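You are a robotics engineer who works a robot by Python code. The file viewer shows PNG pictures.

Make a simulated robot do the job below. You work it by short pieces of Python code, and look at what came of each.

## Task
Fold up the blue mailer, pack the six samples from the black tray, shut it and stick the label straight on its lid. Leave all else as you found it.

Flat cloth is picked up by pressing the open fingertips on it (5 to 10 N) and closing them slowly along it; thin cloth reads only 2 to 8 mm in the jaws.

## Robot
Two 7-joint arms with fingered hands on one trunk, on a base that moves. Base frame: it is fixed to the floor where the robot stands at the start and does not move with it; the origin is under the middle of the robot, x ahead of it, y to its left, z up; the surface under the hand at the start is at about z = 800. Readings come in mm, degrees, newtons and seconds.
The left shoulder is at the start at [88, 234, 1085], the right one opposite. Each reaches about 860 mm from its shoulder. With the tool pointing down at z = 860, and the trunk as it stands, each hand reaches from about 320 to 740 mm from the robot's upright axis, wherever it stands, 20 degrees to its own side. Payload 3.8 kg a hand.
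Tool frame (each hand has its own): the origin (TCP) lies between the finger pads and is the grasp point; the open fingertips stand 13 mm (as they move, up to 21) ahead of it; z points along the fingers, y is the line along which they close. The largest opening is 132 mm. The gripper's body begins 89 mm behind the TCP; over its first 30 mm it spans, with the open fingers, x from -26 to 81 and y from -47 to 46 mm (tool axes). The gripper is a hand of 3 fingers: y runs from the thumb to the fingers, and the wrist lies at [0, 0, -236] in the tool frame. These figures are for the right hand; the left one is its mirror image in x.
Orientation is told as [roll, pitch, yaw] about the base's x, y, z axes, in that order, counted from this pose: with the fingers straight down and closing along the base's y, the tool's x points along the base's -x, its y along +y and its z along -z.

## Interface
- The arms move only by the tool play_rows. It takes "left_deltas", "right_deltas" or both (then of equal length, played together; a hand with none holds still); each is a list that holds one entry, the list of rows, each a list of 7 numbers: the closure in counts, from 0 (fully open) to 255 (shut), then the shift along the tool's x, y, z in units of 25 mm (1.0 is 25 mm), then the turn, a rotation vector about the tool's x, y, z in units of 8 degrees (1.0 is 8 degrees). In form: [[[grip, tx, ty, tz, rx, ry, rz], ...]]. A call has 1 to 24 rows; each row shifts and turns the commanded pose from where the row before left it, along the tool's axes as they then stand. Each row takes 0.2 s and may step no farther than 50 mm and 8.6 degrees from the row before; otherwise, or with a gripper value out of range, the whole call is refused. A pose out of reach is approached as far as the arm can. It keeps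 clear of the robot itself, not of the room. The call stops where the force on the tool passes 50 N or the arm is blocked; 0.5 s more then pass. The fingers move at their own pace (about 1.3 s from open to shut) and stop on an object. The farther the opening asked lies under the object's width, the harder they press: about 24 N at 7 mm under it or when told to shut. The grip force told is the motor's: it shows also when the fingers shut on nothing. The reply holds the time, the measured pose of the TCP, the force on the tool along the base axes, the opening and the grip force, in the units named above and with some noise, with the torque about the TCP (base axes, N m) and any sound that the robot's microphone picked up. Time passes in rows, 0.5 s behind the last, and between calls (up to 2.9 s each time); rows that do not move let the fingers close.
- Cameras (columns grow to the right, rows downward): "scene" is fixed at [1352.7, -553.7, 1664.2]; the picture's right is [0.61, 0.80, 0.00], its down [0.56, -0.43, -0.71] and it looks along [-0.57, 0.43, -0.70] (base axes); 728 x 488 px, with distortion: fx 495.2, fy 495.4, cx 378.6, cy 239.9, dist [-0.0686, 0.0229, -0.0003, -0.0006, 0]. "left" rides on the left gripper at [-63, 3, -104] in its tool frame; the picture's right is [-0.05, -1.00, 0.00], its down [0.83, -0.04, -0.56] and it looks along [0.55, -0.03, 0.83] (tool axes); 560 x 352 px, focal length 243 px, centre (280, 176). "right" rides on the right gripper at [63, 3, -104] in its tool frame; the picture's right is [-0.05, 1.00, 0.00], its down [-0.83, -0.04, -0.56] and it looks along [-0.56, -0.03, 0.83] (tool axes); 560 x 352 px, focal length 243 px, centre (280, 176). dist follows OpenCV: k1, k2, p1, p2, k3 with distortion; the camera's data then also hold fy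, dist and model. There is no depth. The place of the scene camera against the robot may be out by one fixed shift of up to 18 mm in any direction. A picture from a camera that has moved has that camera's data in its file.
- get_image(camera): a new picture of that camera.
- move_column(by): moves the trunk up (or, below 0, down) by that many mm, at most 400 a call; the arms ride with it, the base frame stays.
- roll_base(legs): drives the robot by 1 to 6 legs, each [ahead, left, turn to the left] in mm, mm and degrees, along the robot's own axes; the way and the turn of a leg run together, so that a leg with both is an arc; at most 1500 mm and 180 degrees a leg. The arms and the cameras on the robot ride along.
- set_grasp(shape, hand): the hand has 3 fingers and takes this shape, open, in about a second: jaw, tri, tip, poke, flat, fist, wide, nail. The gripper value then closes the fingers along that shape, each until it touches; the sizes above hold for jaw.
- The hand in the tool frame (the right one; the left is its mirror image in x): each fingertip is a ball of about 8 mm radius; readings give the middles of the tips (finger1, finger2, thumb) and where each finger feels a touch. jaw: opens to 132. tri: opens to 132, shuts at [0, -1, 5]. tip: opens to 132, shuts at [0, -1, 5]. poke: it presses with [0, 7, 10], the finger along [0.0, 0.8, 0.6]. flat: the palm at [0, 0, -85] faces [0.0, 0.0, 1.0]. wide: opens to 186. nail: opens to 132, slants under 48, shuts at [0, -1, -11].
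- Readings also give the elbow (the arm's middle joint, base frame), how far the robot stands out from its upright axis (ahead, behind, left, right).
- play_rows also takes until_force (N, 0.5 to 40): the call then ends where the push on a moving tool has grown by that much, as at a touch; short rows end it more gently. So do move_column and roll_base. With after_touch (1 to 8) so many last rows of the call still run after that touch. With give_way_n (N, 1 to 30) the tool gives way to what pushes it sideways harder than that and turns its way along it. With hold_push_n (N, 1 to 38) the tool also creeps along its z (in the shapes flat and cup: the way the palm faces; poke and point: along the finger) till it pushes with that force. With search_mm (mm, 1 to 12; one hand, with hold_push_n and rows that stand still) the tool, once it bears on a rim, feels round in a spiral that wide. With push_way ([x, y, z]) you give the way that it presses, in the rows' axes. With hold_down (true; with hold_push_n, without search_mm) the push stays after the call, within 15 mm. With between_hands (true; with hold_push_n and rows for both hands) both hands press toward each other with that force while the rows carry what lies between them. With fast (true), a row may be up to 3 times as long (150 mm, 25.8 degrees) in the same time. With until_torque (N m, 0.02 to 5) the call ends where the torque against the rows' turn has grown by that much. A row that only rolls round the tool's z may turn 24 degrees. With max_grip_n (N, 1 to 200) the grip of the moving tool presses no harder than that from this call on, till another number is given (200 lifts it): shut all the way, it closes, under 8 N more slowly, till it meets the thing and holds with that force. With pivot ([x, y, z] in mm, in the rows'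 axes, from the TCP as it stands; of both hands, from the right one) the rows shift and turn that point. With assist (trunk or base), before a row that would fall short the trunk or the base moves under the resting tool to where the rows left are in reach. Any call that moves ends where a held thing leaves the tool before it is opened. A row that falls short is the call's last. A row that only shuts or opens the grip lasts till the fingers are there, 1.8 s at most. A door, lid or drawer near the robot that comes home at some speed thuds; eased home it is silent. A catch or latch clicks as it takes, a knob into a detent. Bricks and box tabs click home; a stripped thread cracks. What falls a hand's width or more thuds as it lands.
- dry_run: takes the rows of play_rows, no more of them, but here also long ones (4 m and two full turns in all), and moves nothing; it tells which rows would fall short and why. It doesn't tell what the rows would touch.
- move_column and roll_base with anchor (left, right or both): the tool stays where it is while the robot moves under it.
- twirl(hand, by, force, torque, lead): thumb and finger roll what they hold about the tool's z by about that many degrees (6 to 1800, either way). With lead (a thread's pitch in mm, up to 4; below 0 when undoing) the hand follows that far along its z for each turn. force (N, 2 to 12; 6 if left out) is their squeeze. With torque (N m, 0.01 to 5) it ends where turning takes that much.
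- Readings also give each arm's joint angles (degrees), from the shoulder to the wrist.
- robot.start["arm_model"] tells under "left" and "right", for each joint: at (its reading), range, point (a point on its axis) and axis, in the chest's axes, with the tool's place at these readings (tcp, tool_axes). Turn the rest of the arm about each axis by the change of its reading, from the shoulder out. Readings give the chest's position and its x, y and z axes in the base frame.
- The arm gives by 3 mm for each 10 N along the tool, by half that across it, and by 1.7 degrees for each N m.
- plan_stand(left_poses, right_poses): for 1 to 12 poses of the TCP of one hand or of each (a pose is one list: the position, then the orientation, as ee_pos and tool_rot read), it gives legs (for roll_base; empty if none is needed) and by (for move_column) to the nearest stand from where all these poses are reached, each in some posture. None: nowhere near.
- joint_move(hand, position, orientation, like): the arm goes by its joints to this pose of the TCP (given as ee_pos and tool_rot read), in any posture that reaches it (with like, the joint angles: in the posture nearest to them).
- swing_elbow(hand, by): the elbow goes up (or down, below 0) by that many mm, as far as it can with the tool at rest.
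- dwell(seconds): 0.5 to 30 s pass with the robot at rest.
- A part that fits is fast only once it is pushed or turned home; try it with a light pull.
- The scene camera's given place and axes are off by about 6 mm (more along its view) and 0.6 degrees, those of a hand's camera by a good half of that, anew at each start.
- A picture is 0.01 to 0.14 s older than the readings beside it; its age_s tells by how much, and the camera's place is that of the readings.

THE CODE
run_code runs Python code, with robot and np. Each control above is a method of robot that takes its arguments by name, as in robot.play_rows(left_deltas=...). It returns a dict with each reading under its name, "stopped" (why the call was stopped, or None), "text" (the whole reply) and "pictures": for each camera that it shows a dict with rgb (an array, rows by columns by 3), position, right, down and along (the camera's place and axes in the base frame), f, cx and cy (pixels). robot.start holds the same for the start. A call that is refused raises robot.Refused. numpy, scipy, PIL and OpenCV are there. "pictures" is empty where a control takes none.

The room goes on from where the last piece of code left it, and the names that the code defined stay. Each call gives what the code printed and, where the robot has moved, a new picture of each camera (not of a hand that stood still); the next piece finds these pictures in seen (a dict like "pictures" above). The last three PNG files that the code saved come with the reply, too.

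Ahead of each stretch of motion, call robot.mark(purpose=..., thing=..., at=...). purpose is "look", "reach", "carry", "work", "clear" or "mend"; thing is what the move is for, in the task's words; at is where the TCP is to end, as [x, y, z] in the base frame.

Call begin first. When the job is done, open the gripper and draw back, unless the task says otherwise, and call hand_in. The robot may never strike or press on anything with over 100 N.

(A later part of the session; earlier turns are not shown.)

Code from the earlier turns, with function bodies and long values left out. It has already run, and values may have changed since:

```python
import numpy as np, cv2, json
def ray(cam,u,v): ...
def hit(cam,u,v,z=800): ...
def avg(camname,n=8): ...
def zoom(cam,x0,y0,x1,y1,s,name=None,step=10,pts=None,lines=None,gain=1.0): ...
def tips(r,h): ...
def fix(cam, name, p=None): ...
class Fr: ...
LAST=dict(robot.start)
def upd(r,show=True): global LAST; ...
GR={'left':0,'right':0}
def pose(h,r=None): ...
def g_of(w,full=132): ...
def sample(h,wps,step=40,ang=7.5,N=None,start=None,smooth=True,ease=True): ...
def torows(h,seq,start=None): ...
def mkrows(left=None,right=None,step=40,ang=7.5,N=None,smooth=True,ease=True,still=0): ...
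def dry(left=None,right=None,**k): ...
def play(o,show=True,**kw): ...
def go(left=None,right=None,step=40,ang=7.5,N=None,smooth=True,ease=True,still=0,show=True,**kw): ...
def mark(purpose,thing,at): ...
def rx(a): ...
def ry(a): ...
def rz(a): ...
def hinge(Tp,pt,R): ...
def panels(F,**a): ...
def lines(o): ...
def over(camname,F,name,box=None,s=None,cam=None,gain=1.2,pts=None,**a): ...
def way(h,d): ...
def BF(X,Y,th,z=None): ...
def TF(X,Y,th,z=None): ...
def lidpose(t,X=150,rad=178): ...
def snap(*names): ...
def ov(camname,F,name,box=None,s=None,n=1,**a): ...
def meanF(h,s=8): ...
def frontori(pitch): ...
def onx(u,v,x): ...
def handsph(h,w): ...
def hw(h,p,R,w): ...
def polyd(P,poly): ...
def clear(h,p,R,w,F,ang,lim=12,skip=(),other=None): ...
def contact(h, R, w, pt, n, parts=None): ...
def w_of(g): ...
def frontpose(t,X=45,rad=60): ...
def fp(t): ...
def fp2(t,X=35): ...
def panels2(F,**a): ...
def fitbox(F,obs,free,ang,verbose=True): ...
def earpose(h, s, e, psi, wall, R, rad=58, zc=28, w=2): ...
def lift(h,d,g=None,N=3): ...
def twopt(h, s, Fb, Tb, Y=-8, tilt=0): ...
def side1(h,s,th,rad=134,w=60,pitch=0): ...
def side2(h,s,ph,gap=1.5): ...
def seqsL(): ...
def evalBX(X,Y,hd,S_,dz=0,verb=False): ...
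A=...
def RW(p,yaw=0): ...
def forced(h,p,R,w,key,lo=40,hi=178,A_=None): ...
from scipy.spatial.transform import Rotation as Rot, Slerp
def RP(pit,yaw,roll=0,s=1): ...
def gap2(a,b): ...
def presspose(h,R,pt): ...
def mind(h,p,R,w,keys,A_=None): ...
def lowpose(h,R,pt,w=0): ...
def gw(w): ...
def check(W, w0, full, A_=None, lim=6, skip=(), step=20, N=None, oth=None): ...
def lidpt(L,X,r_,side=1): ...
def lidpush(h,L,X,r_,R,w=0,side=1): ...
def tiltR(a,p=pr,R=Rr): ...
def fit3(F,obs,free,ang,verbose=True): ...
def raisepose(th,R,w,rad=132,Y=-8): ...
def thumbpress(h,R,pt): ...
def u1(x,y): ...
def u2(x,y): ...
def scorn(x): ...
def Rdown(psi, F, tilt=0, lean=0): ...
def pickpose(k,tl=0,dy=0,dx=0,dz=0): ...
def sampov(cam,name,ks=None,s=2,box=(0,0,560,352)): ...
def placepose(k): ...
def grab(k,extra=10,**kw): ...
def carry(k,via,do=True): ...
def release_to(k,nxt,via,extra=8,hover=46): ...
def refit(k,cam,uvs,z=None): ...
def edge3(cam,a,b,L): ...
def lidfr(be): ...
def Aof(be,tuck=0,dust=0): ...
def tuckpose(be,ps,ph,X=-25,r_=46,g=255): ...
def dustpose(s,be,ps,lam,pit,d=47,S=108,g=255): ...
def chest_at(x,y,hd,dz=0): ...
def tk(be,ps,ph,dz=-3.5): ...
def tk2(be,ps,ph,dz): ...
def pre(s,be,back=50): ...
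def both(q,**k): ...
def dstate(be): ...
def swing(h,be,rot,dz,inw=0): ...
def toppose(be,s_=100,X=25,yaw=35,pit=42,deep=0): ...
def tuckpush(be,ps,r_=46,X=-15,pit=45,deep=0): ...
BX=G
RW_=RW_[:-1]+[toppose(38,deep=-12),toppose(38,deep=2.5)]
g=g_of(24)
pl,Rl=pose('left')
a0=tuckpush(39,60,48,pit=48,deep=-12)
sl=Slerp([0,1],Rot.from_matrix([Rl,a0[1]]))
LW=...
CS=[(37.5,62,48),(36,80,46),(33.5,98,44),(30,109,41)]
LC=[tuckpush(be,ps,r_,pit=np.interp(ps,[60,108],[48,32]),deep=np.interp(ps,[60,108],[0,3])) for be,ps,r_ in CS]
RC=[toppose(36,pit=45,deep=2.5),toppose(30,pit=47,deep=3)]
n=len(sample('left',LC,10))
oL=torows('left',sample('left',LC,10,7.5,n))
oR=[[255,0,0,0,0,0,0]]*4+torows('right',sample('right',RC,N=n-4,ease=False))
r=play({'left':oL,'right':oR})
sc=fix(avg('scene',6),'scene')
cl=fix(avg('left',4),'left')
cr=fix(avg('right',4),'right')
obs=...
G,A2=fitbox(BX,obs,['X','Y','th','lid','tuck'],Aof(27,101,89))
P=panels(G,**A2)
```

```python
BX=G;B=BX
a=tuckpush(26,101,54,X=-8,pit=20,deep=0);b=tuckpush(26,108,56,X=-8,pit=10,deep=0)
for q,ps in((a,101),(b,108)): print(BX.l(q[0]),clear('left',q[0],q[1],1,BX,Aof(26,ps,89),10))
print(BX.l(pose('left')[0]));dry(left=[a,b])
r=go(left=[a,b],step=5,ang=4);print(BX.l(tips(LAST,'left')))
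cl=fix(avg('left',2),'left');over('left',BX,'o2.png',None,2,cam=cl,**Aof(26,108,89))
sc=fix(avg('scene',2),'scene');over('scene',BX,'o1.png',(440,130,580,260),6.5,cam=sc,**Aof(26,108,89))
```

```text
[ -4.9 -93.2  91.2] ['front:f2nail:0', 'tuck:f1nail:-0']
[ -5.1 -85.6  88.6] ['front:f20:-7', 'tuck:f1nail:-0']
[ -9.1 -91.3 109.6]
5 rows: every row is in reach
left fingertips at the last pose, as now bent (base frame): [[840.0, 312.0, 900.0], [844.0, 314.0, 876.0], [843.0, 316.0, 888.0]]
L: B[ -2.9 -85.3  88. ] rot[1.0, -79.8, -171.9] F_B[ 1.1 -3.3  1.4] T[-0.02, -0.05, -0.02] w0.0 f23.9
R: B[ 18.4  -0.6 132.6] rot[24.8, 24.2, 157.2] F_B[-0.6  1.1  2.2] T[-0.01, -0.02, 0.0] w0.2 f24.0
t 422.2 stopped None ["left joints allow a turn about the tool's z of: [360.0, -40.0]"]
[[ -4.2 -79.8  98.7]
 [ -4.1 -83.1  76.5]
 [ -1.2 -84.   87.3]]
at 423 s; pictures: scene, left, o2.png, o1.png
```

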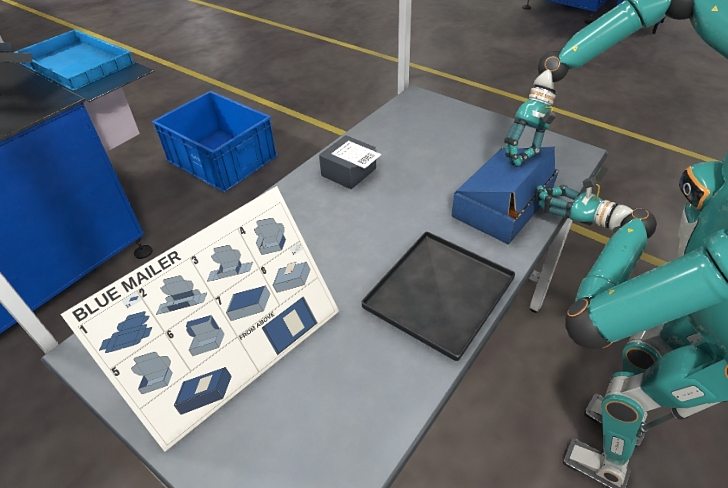

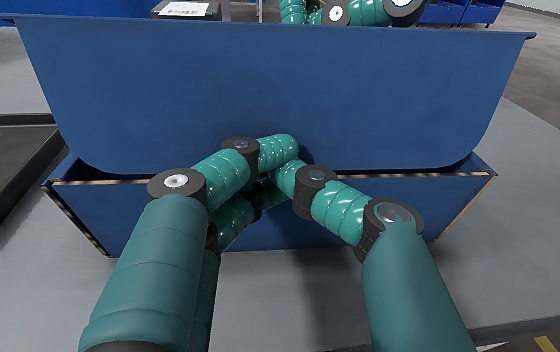

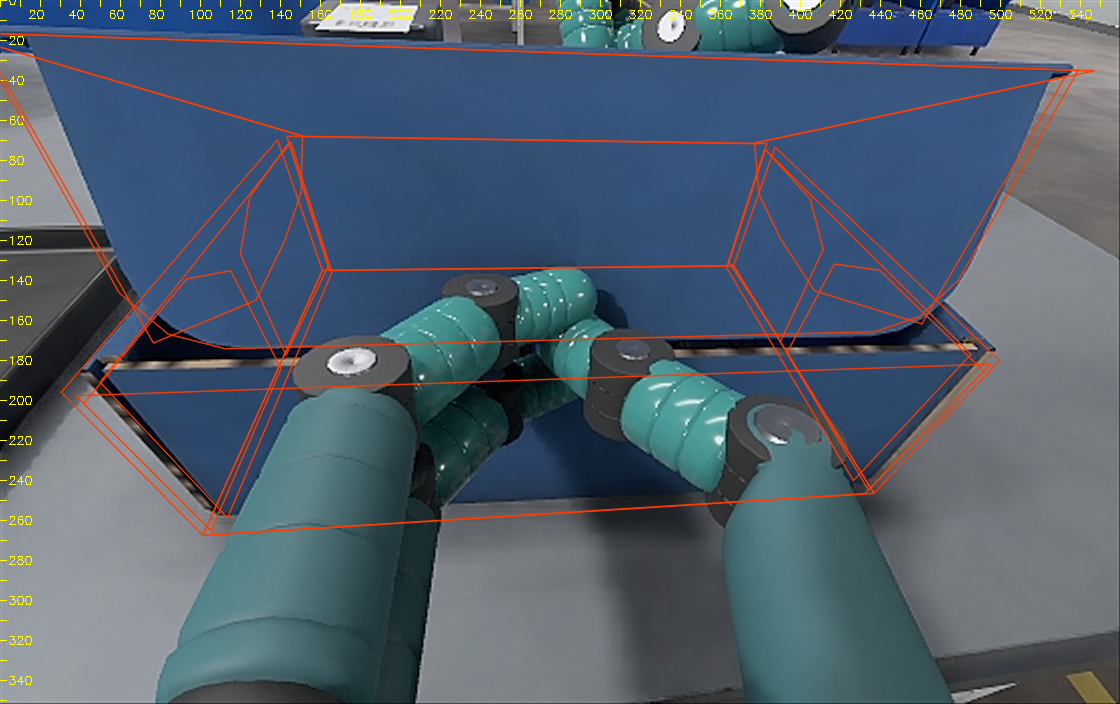

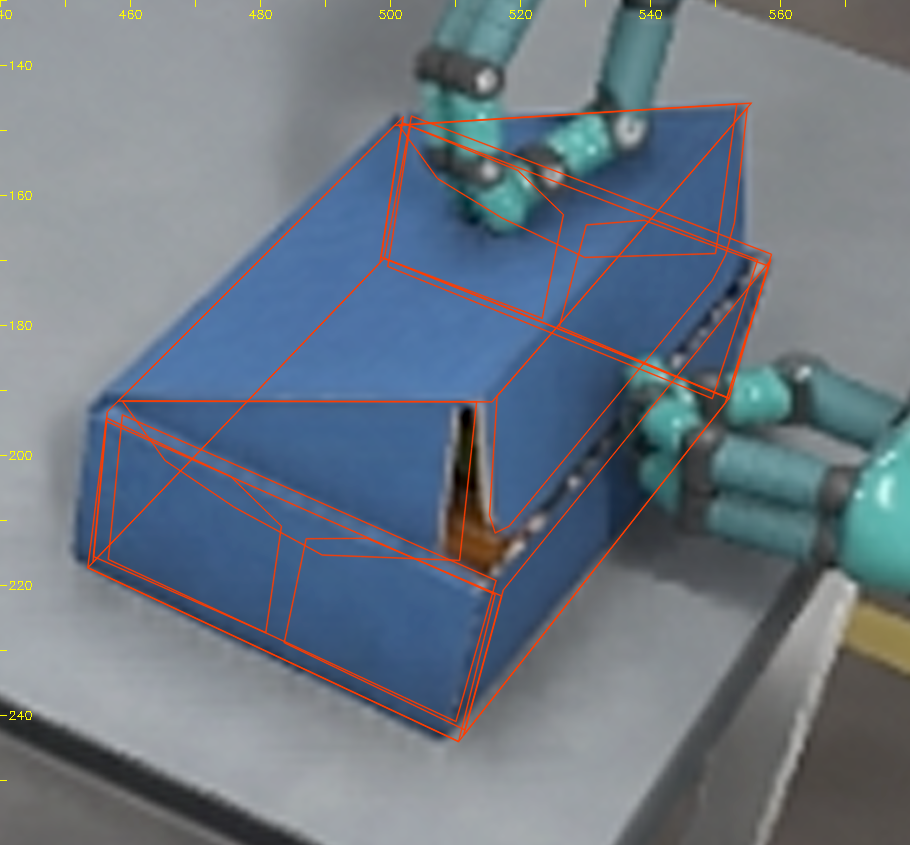

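```python
sc=fix(avg('scene',4),'scene');cl=fix(avg('left',3),'left')
zoom(sc,500,180,535,230,20,'o1.png',gain=1.5);zoom(cl,30,120,170,220,7,'o2.png',gain=1.8)
obs=[(sc,'base',3,451.8,216.2),(sc,'base',0,508.8,243.5),(sc,'tuck',0,513.8,192),(sc,'tuck',7,554.5,147),(cl,'tuck',0,19,19),(cl,'tuck',7,526,38),(cl,'front',1,52,183),(cl,'front',2,490,173),(cl,'tuck',1,62,133),(cl,'tuck',6,484,133),(cl,'base',0,111,256),(cl,'base',1,431,240)]
G,A2=fitbox(BX,obs,['X','Y','th','lid','tuck'],Aof(25,104,89))
P=panels(G,**A2);print(180-A['back']-A2['lid'],G.l(P['tuck'][3]),G.l(P['front'][1]),G.l(tips(LAST,'left')))
# the flap's edge is 184 mm long between its rounded corners, the front wall 244
for uv in[(120,174.5),(400,170)]:
    d=ray(cl,*uv);print([G.l(hit(cl,*uv,G.o[2]+z))[1].round(1) for z in(72,75,78,81)])
for uv in[(120,179),(400,173)]: print('wall inner edge',G.l(hit(cl,*uv,G.o[2]+75))[1].round(1))
```

```text
{'X': 2.4, 'Y': 7.9, 'th': -0.4, 'lid': 66.4, 'tuck': 98.1} res [-0.9 -1.1 -1.5 -1.7 -0.3 -2.4 -2.2 -1.1 -2.7  0.   0.8 -0.5  0.2  0.7 -0.4  0.2  0.8  6.  -0.2  4.5 -1.  -0.2  1.9 -1. ]
25.08142236300253 [-92.  -81.1  77.4] [-122.   -82.3   75. ] [[ -6.  -87.8  98.7]
 [ -5.9 -91.1  76.5]
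 [ -2.9 -92.   87.3]]
[np.float64(-72.7), np.float64(-75.9), np.float64(-79.2), np.float64(-82.4)]
[np.float64(-74.3), np.float64(-77.5), np.float64(-80.7), np.float64(-83.9)]
wall inner edge -79.4
wall inner edge -80.1
at 426 s; pictures: o1.png, o2.png
```

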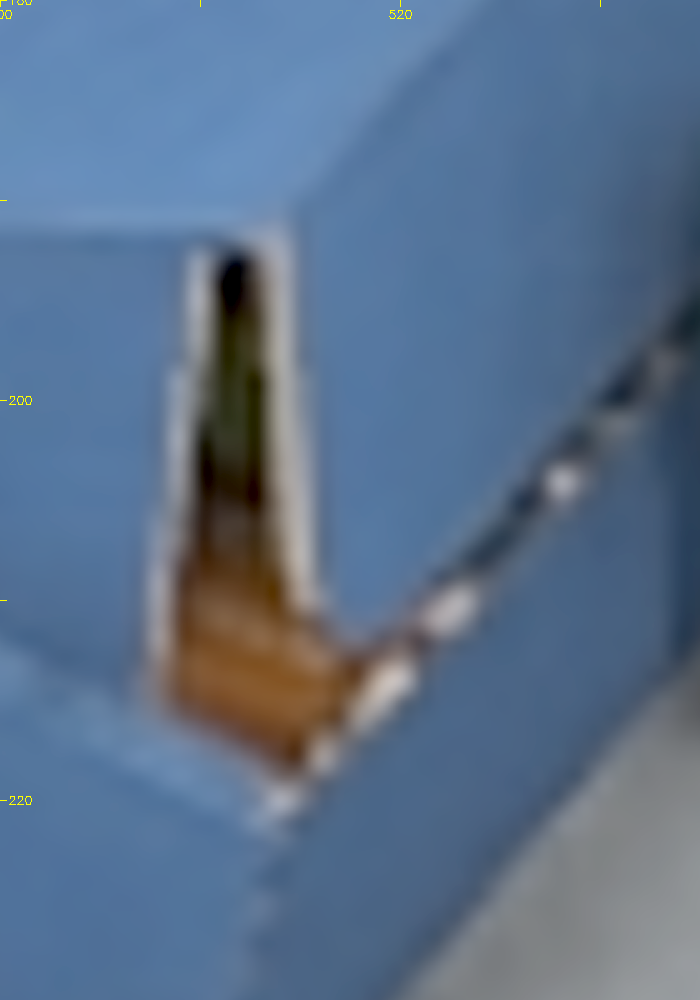

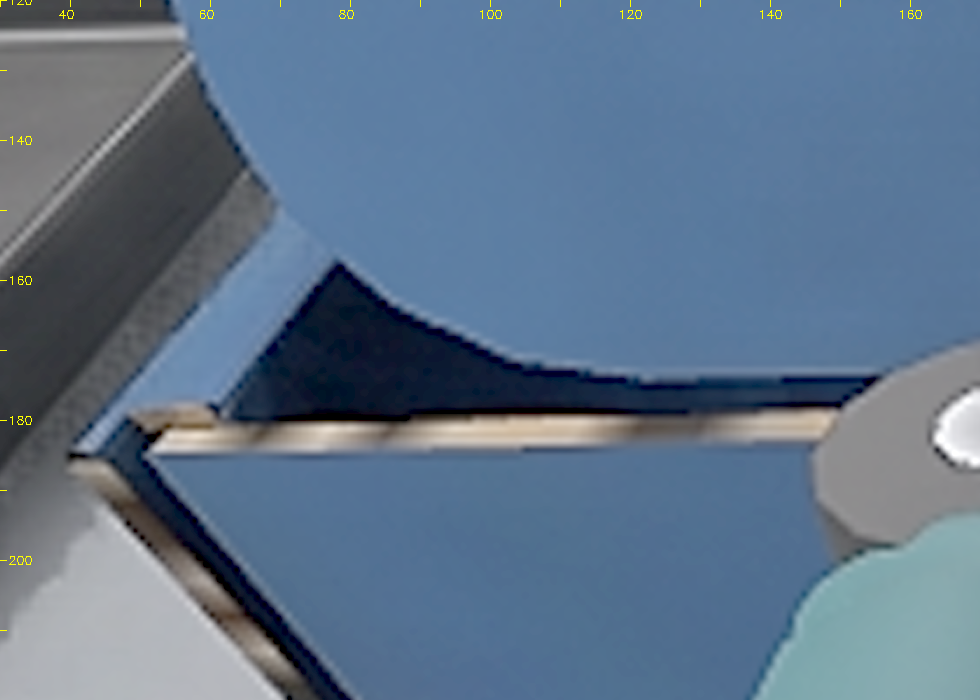

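```python
p,R=pose('left')
r=go(left=[(p+BX.v([0,1,9]),R,GR['left']),(p+BX.v([0,8.5,9]),R,GR['left'])],N=5,ease=False);print(BX.l(tips(LAST,'left')))
cl=fix(avg('left',2),'left');zoom(cl,0,90,560,280,2.5,'o2.png',gain=1.8)
sc=fix(avg('scene',2),'scene');over('scene',BX,'o1.png',(440,180,540,255),10,cam=sc,**Aof(26,108,89))
```

```text
L: B[ -4.3 -76.6  93.8] rot[1.6, -79.6, -172.3] F_B[ 0.5 -4.2 -4.2] T[0.0, -0.06, 0.01] w0.0 f24.2
R: B[ 20.1   0.9 136.3] rot[25.0, 24.1, 157.2] F_B[ 1.4  2.2 10.1] T[-0.01, 0.02, 0.01] w0.2 f10.6
t 429.3 stopped None ['right_touch: [-, -, [0.0, -1.0, 5.6]]', "left joints allow a turn about the tool's z of: [360.0, -40.0]"]
[[ -5.5 -71.  104.5]
 [ -5.5 -74.4  82.2]
 [ -2.5 -75.2  93.1]]
at 430 s; pictures: scene, right, left, o2.png, o1.png
```

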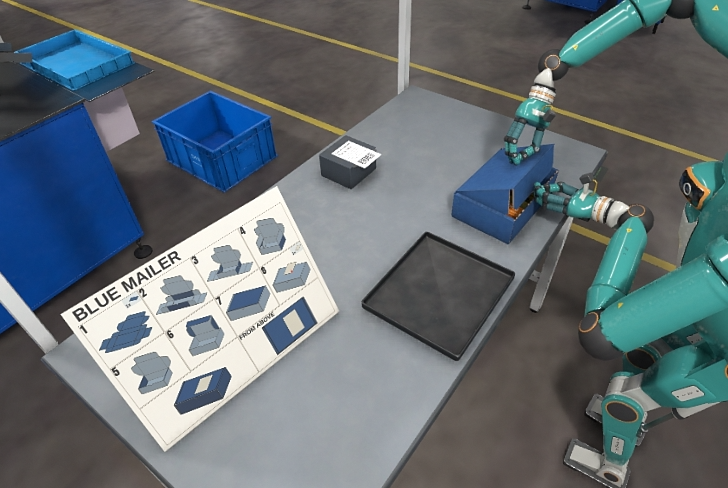

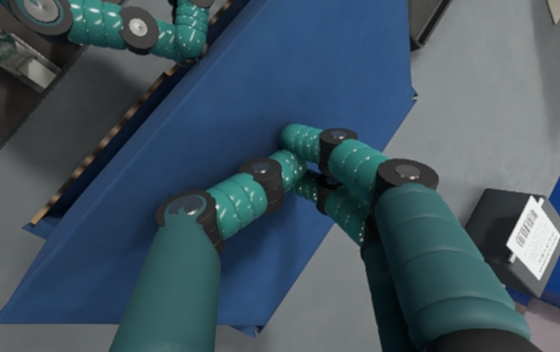

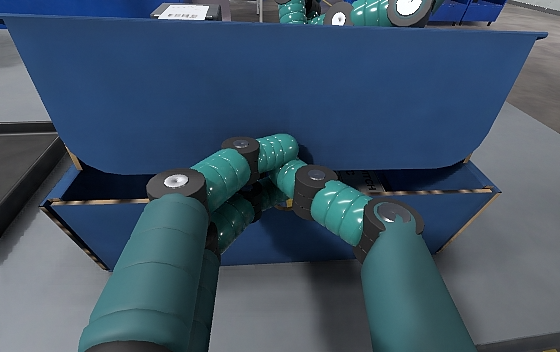

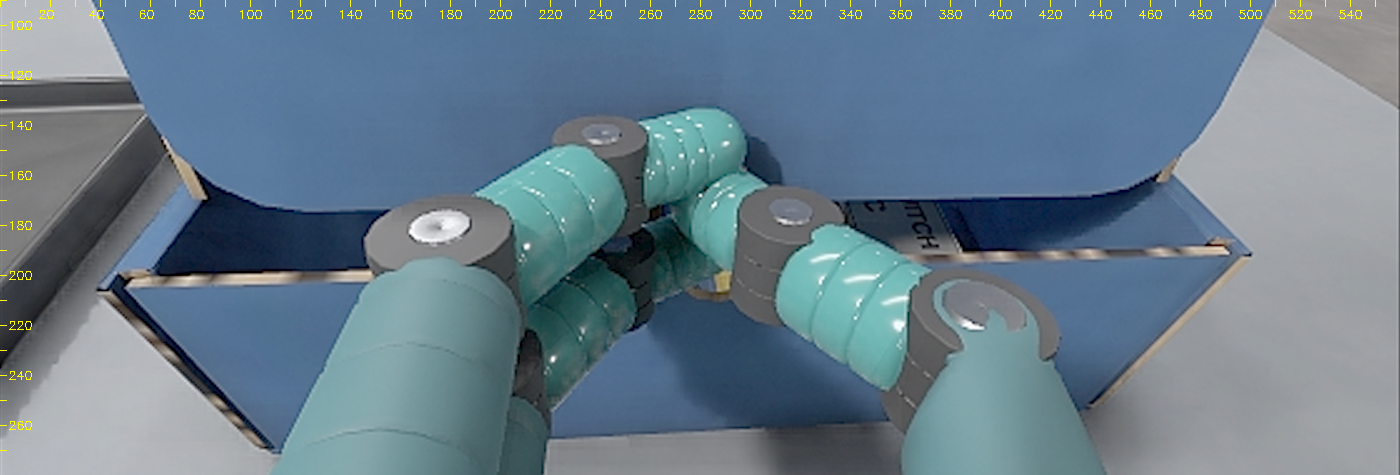

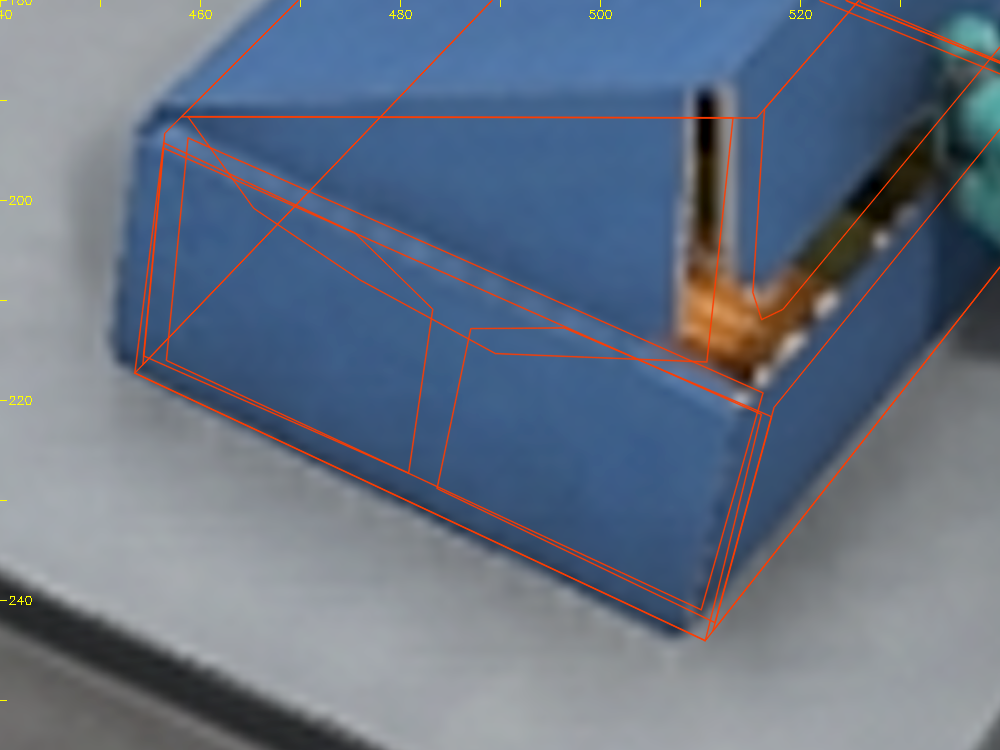

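```python
BX=Fr(*BX.w([1,6.5,0])[:2],BX.th-0.4,BX.o[2]);B=BX
H,u,n=lidfr(27);Hw=BX.w(H);pr,Rr=pose('right');pl,Rl=pose('left')
def rot(p,R,a): Q=BX.R@rx(a)@BX.R.T;return Hw+Q@(p-Hw),Q@R,255
mark('work','lid of the blue mailer',rot(pr,Rr,27)[0])
r=go(right=[rot(pr,Rr,4),rot(pr,Rr,8.5)],left=[(pl+BX.v([0,-2,-2]),Rl,GR['left'])],N=6,ease=False);print(BX.l(tips(LAST,'left')))
cl=fix(avg('left',2),'left');zoom(cl,0,30,560,280,2.5,'o2.png',gain=1.8)
sc=fix(avg('scene',2),'scene');over('scene',BX,'o1.png',(440,130,580,260),6.5,cam=sc,**Aof(20,102,89))
```

```text
L: B[ -6.  -89.1  87.7] rot[2.2, -78.8, -172.7] F_B[ -0.1 -10.6 -12.7] T[0.06, -0.27, 0.02] w0.0 f23.9
R: B[ 18.2  -9.9 128.8] rot[30.8, 17.4, 159.3] F_B[ 0.8  6.9 23.4] T[0.33, -0.27, 0.15] w0.2 f5.1
t 431.7 stopped None ['right_touch: [[12.6, 5.7, 10.1], -, [0.9, 0.5, 4.7]]', "left joints allow a turn about the tool's z of: [360.0, -40.0]", "right joints allow a turn about the tool's z of: [60.0, -350.0]"]
[[ -7.3 -83.4  98.3]
 [ -7.3 -87.1  76.1]
 [ -4.2 -87.7  87. ]]
at 432 s; pictures: scene, right, left, o2.png, o1.png
```

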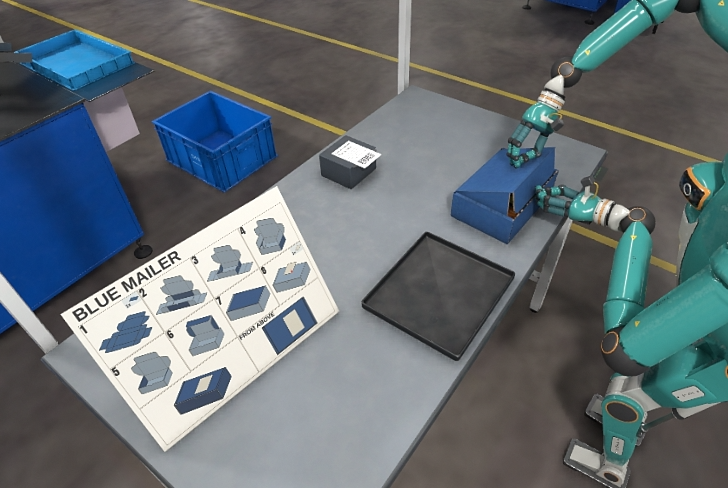

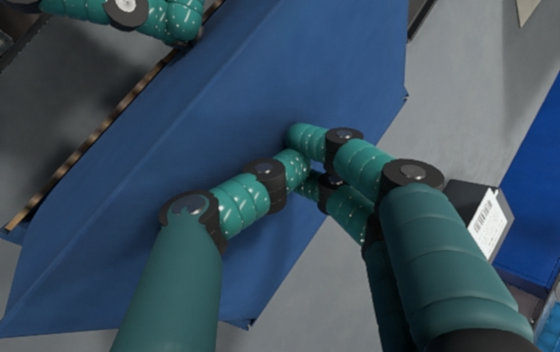

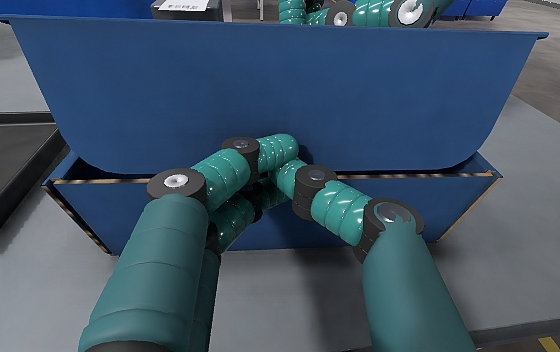

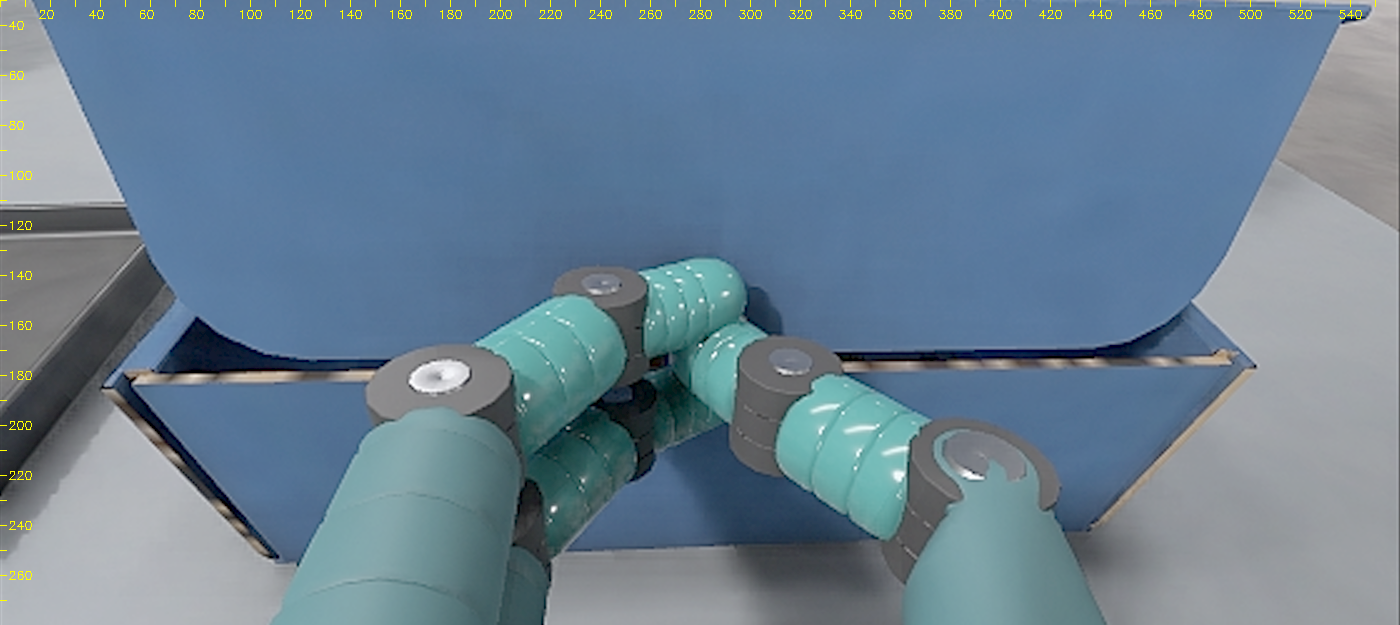

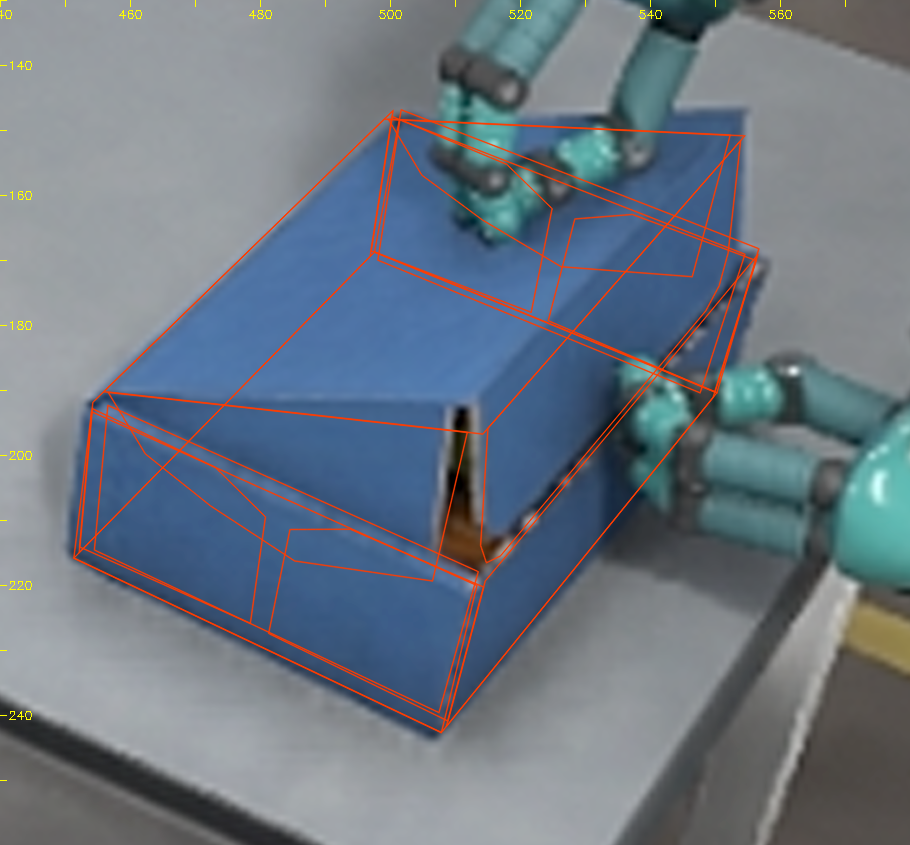

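```python
cl=fix(avg('left',3),'left');im=cl['rgb'].astype(float)
bl=(im[...,2]-im[...,0])
def edge_u(v,u0,u1):
    row=bl[v,min(u0,u1):max(u0,u1)+1];g=np.abs(np.diff(row));i=g.argmax();w=g[max(i-1,0):i+2];return min(u0,u1)+0.5+(np.arange(max(i-1,0),i+2)[:len(w)]@w)/w.sum()
Lp=[(edge_u(v,int(14+(v-17)*0.38)-7,int(14+(v-17)*0.38)+9),v) for v in range(30,125,10)]
Rp_=[(edge_u(v,int(537-(v-40)*0.49)-7,int(537-(v-40)*0.49)+7),v) for v in range(45,125,10)]
C0=BX.l(cl['position'])
def atX(uv,X): d=BX.R.T@ray(cl,*uv);return C0+d*(X-C0[0])/d[0]
a=np.array([atX(q,-110) for q in Lp]);b=np.array([atX(q,110) for q in Rp_]);print(a[:,1:].round(1).tolist());print(b[:,1:].round(1).tolist())
fa=np.polyfit(a[:,2],a[:,1],1);fb=np.polyfit(b[:,2],b[:,1],1);f=(fa+fb)/2;print('slope deg',np.degrees(np.arctan(f[0])))
for uv in[(135,174.5),(400,170)]:
    d=BX.R.T@ray(cl,*uv);t=(np.polyval(f,C0[2])-C0[1])/(d[1]-f[0]*d[2]);print('tip',C0+t*d)
print('wall top corners',atX((52,181),-122),atX((491,174),122))
print('crease',atX((16,19),-110),atX((536,38),110))
```

```text
[[-60.8, 140.5], [-61.8, 137.4], [-62.5, 134.0], [-63.3, 130.5], [-64.4, 127.0], [-65.2, 123.2], [-66.1, 119.2], [-66.9, 115.1], [-68.2, 111.0], [-69.5, 106.7]]
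[[-61.0, 140.1], [-62.0, 136.1], [-63.1, 131.9], [-64.1, 127.6], [-65.3, 123.0], [-66.4, 118.3], [-67.6, 113.3], [-68.8, 108.2]]
slope deg 13.849109072447012
tip [-83.  -76.4  77.9]
tip [ 64.2 -76.7  76.6]
wall top corners [-122.   -79.3   77.5] [122.  -79.5  74.1]
crease [-110.   -56.1  143.1] [110.  -60.  142.8]
at 432 s; pictures: none, as the robot has not moved
```

```python
pl,Rl=pose('left');piv=tips(LAST,'left')[0]+BX.v([0,8,0]);W=[]
for a in(10,22):
    Q=BX.R@rx(-a)@BX.R.T;W.append((piv+Q@(pl-piv)+BX.v([0,0.5,-0.1*a]),Q@Rl,GR['left']))
print(BX.R.T@W[-1][1][:,2])
r=go(left=W,N=5,ease=False);print(BX.l(tips(LAST,'left')))
cl=fix(avg('left',2),'left');zoom(cl,0,30,560,280,2.5,'o2.png',gain=1.8)
sc=fix(avg('scene',2),'scene');over('scene',BX,'o1.png',(440,130,580,260),6.5,cam=sc,**Aof(20,102,89))
```

```text
[ 0.1  0.8 -0.5]
L: B[ -5.4 -88.5  98.4] rot[-3.6, -58.1, -167.3] F_B[-0.3 -3.9 -0.3] T[-0.01, 0.03, 0.01] w0.0 f23.9
R: B[ 18.6 -13.7 119. ] rot[30.5, 17.3, 159.3] F_B[-0.5  2.9  2.6] T[0.01, 0.03, -0.01] w0.2 f5.9
t 433.2 stopped None ['right_touch: [-, -, [0.1, 0.5, 5.8]]', "left joints allow a turn about the tool's z of: [360.0, -50.0]"]
[[ -6.5 -80.7 107.7]
 [ -6.6 -90.7  86.9]
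 [ -5.1 -87.4  97.7]]
at 434 s; pictures: scene, right, left, o2.png, o1.png
```

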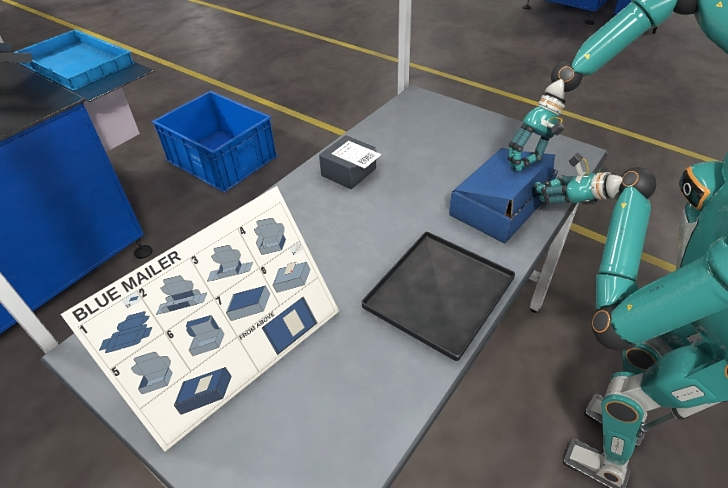

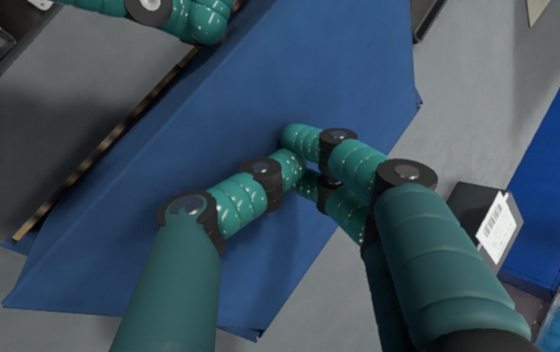

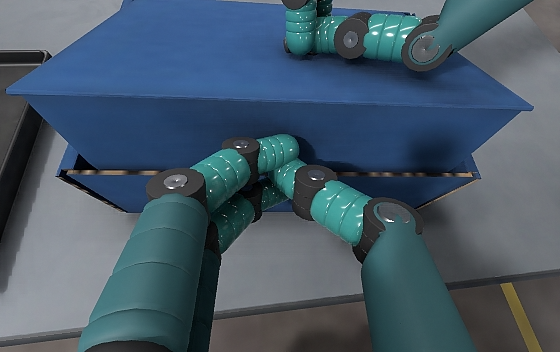

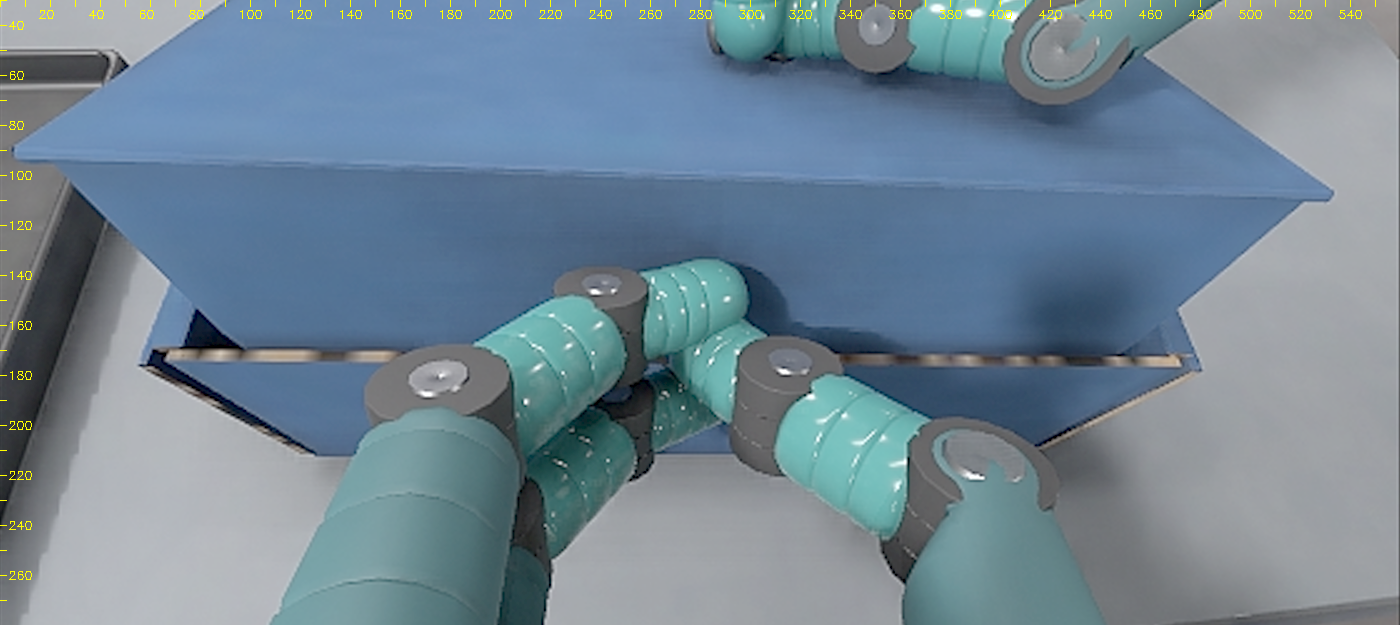

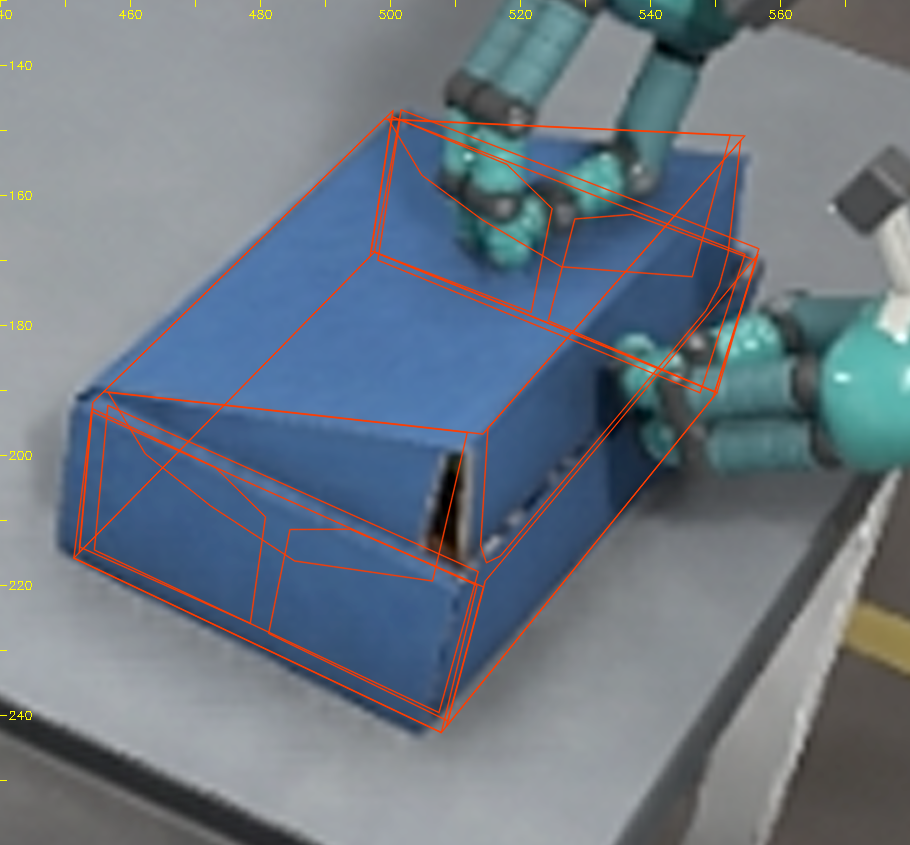

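```python
print(A)
print('Hw',BX.l(Hw))
CS=ov('scene',BX,'s.png',None,None,n=6,**Aof(17.5,90,90))
cl=avg('left',3);cr=avg('right',3)
from PIL import Image
Image.fromarray(cl['rgb']).resize((1120,704),Image.LANCZOS).save('l.png')
Image.fromarray(cr['rgb']).resize((1120,704),Image.LANCZOS).save('r.png')
```

```text
{'back': 88.5, 'lid': -4.8, 'ebR': 90, 'front': 89, 'efL': 90, 'efR': 90, 'outR': 90, 'inR': 180, 'ebL': 90, 'tuck': 0, 'outL': 90, 'inL': 180}
Hw [ 0.  83.  74.5]
at 434 s; pictures: s.png, l.png, r.png
```

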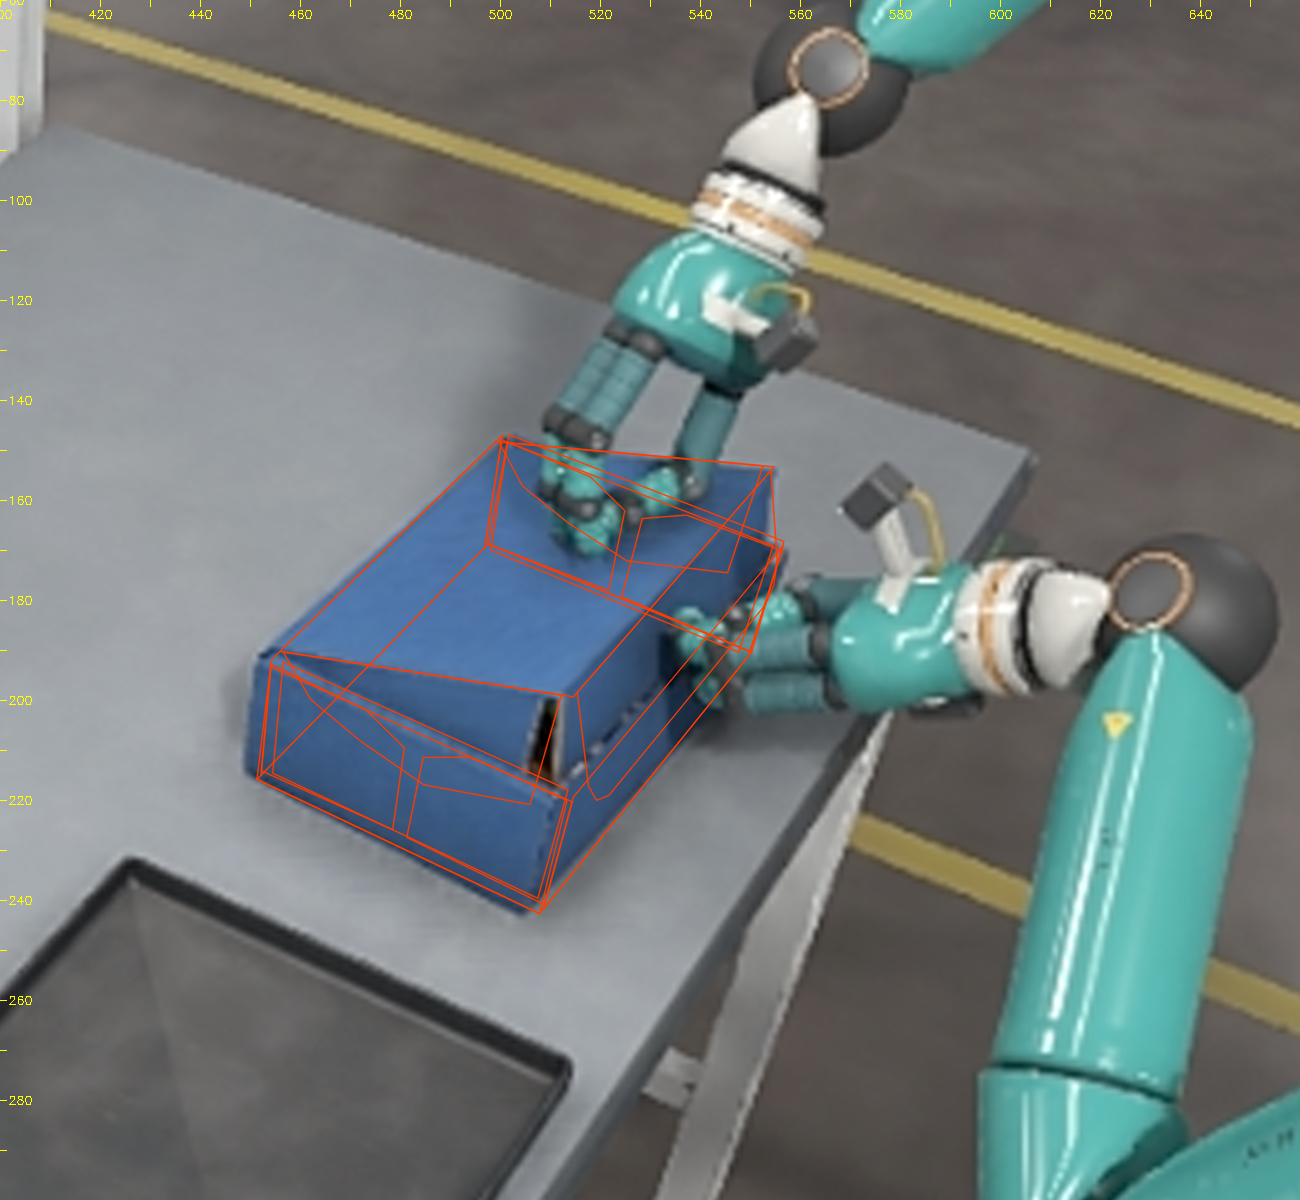

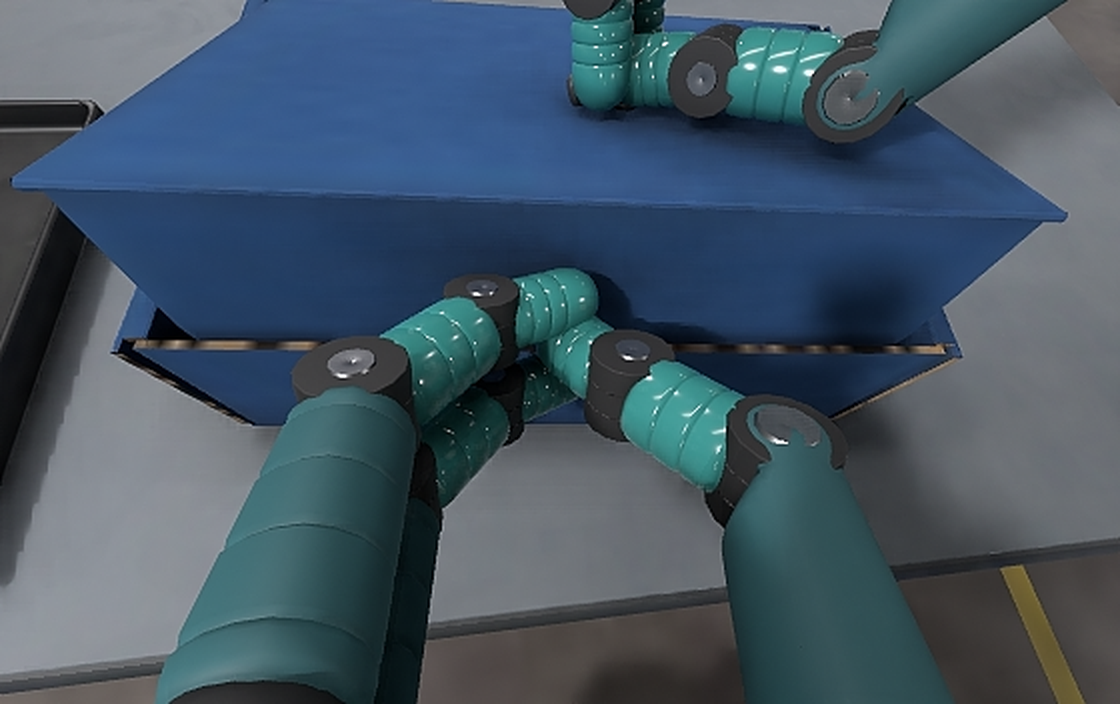

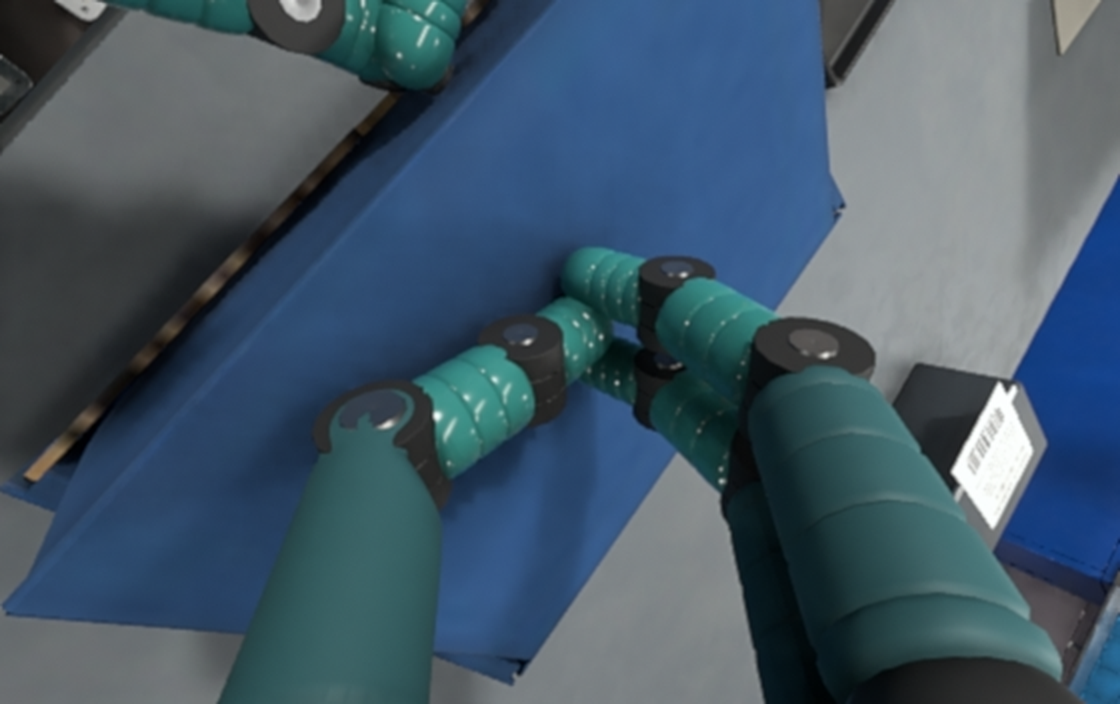

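```python
pl,Rl=pose('left');pr,Rr=pose('right')
print(BX.l(pl),BX.l(pr))
Hw=BX.w([0,87,74.5])
for a in (0,5,10,15,17,19):
    q=rot(pr,Rr,a);print(a,BX.l(q[0]),BX.l(q[0]+q[1]@np.array([0,-9.7,-2.7])))
WL=[(pl+BX.v([-10,-14,10]),Rl,255)]
WR=[rot(pr,Rr,a) for a in (3,6)]
dry(left=WL,right=WR,N=4)
dry(right=[rot(pr,Rr,a) for a in (5,10,15,20)],N=8)
print(robot.start['arm_model']['left'])
```

```text
[ -5.4 -88.5  98.4] [ 18.6 -13.7 119. ]
0 [ 18.6 -13.7 119. ] [ 26.  -20.  116.5]
5 [ 18.6 -17.2 110.1] [ 26.  -23.3 107. ]
10 [ 18.6 -19.9 100.8] [ 26.  -25.7  97.3]
15 [ 18.6 -21.8  91.4] [ 26.  -27.3  87.4]
17 [ 18.6 -22.4  87.6] [ 26.  -27.6  83.4]
19 [ 18.6 -22.7  83.8] [ 26.  -27.9  79.4]
4 rows: every row is in reach
left fingertips at the last pose, as now bent (base frame): [[850.0, 304.0, 918.0], [861.0, 307.0, 897.0], [857.0, 307.0, 908.0]]
right fingertips at the last pose, as now bent (base frame): [[780.0, 308.0, 908.0], [757.0, 315.0, 903.0], [771.0, 318.0, 906.0]]
8 rows: every row is in reach
right fingertips at the last pose, as now bent (base frame): [[784.0, 309.0, 880.0], [762.0, 317.0, 880.0], [775.0, 319.0, 879.0]]
{'at': [123.91, 16.16, 75.96, 110.48, -106.89, -115.17, -15.31], 'range': [[-66.0, 170.0], [-23.0, 147.0], [-147.0, 147.0], [2.0, 144.0], [-164.0, 164.0], [-115.0, 115.0], [-172.0, 172.0]], 'point': [[20.0, 173.9, 0.0], [36.9, 233.5, 30.4], [117.2, 215.9, 81.4], [300.9, 200.4, 214.9], [284.2, 287.5, 260.5], [202.5, 464.2, 315.8], [227.3, 464.2, 266.6]], 'axis': [[0.0, -0.9553, -0.2955], [-0.5579, -0.2453, 0.7929], [-0.8298, 0.182, -0.5275], [-0.5448, -0.4689, 0.6952], [0.4035, -0.8734, -0.2728], [0.8617, 0.2624, 0.4344], [-0.4501, 0.0, 0.893]], 'slides': [False, False, False, False, False, False, False], 'tcp': [308.9, 464.2, 104.7], 'tool_axes':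 [[-0.893, 0.0016, -0.4501], [0.0015, 1.0, 0.0007], [0.4501, 0.0, -0.893]]}
at 434 s; pictures: scene
```

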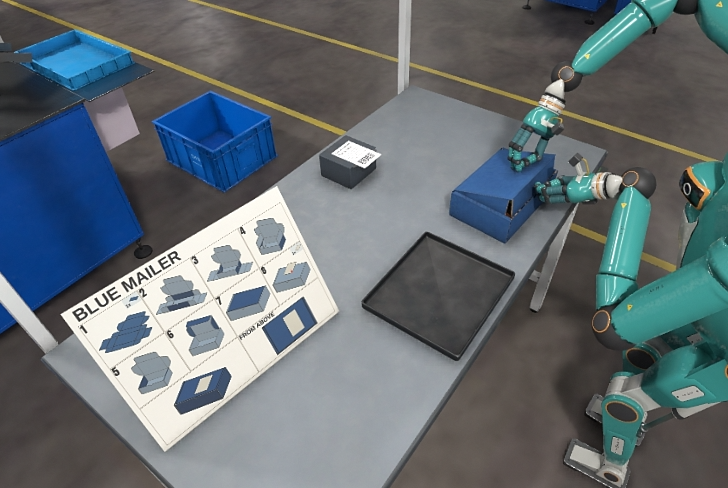

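```python
WL=[(pl+BX.v([-12,-20,14]),Rl,255)]
WR=[rot(pr,Rr,a) for a in (3,6,9,12)]
mark('work','lid of the blue mailer',WR[-1][0])
r=go(left=WL,right=WR,N=7,until_force=12,still=1)
print(r['stopped'],BX.l(pose('right')[0]),BX.v if 0 else '',BX.R.T@np.array(r['right_contact_force']))
```

```text
L: B[ -16.3 -106.5  112.7] rot[-3.6, -58.0, -167.4] F_B[-1.4  0.4 -0.2] T[0.01, -0.02, -0.01] w0.0 f24.0
R: B[ 17.4 -23.2  95.7] rot[37.1, 7.6, 161.1] F_B[-0.5  1.2  1.6] T[0.02, 0.06, 0.0] w0.2 f4.4
t 435.4 stopped None ["left joints allow a turn about the tool's z of: [360.0, -60.0]", "right joints allow a turn about the tool's z of: [120.0, -360.0]"]
None [ 17.4 -23.2  95.7]  [-0.5  1.2  1.6]
at 436 s; pictures: scene, right, left
```

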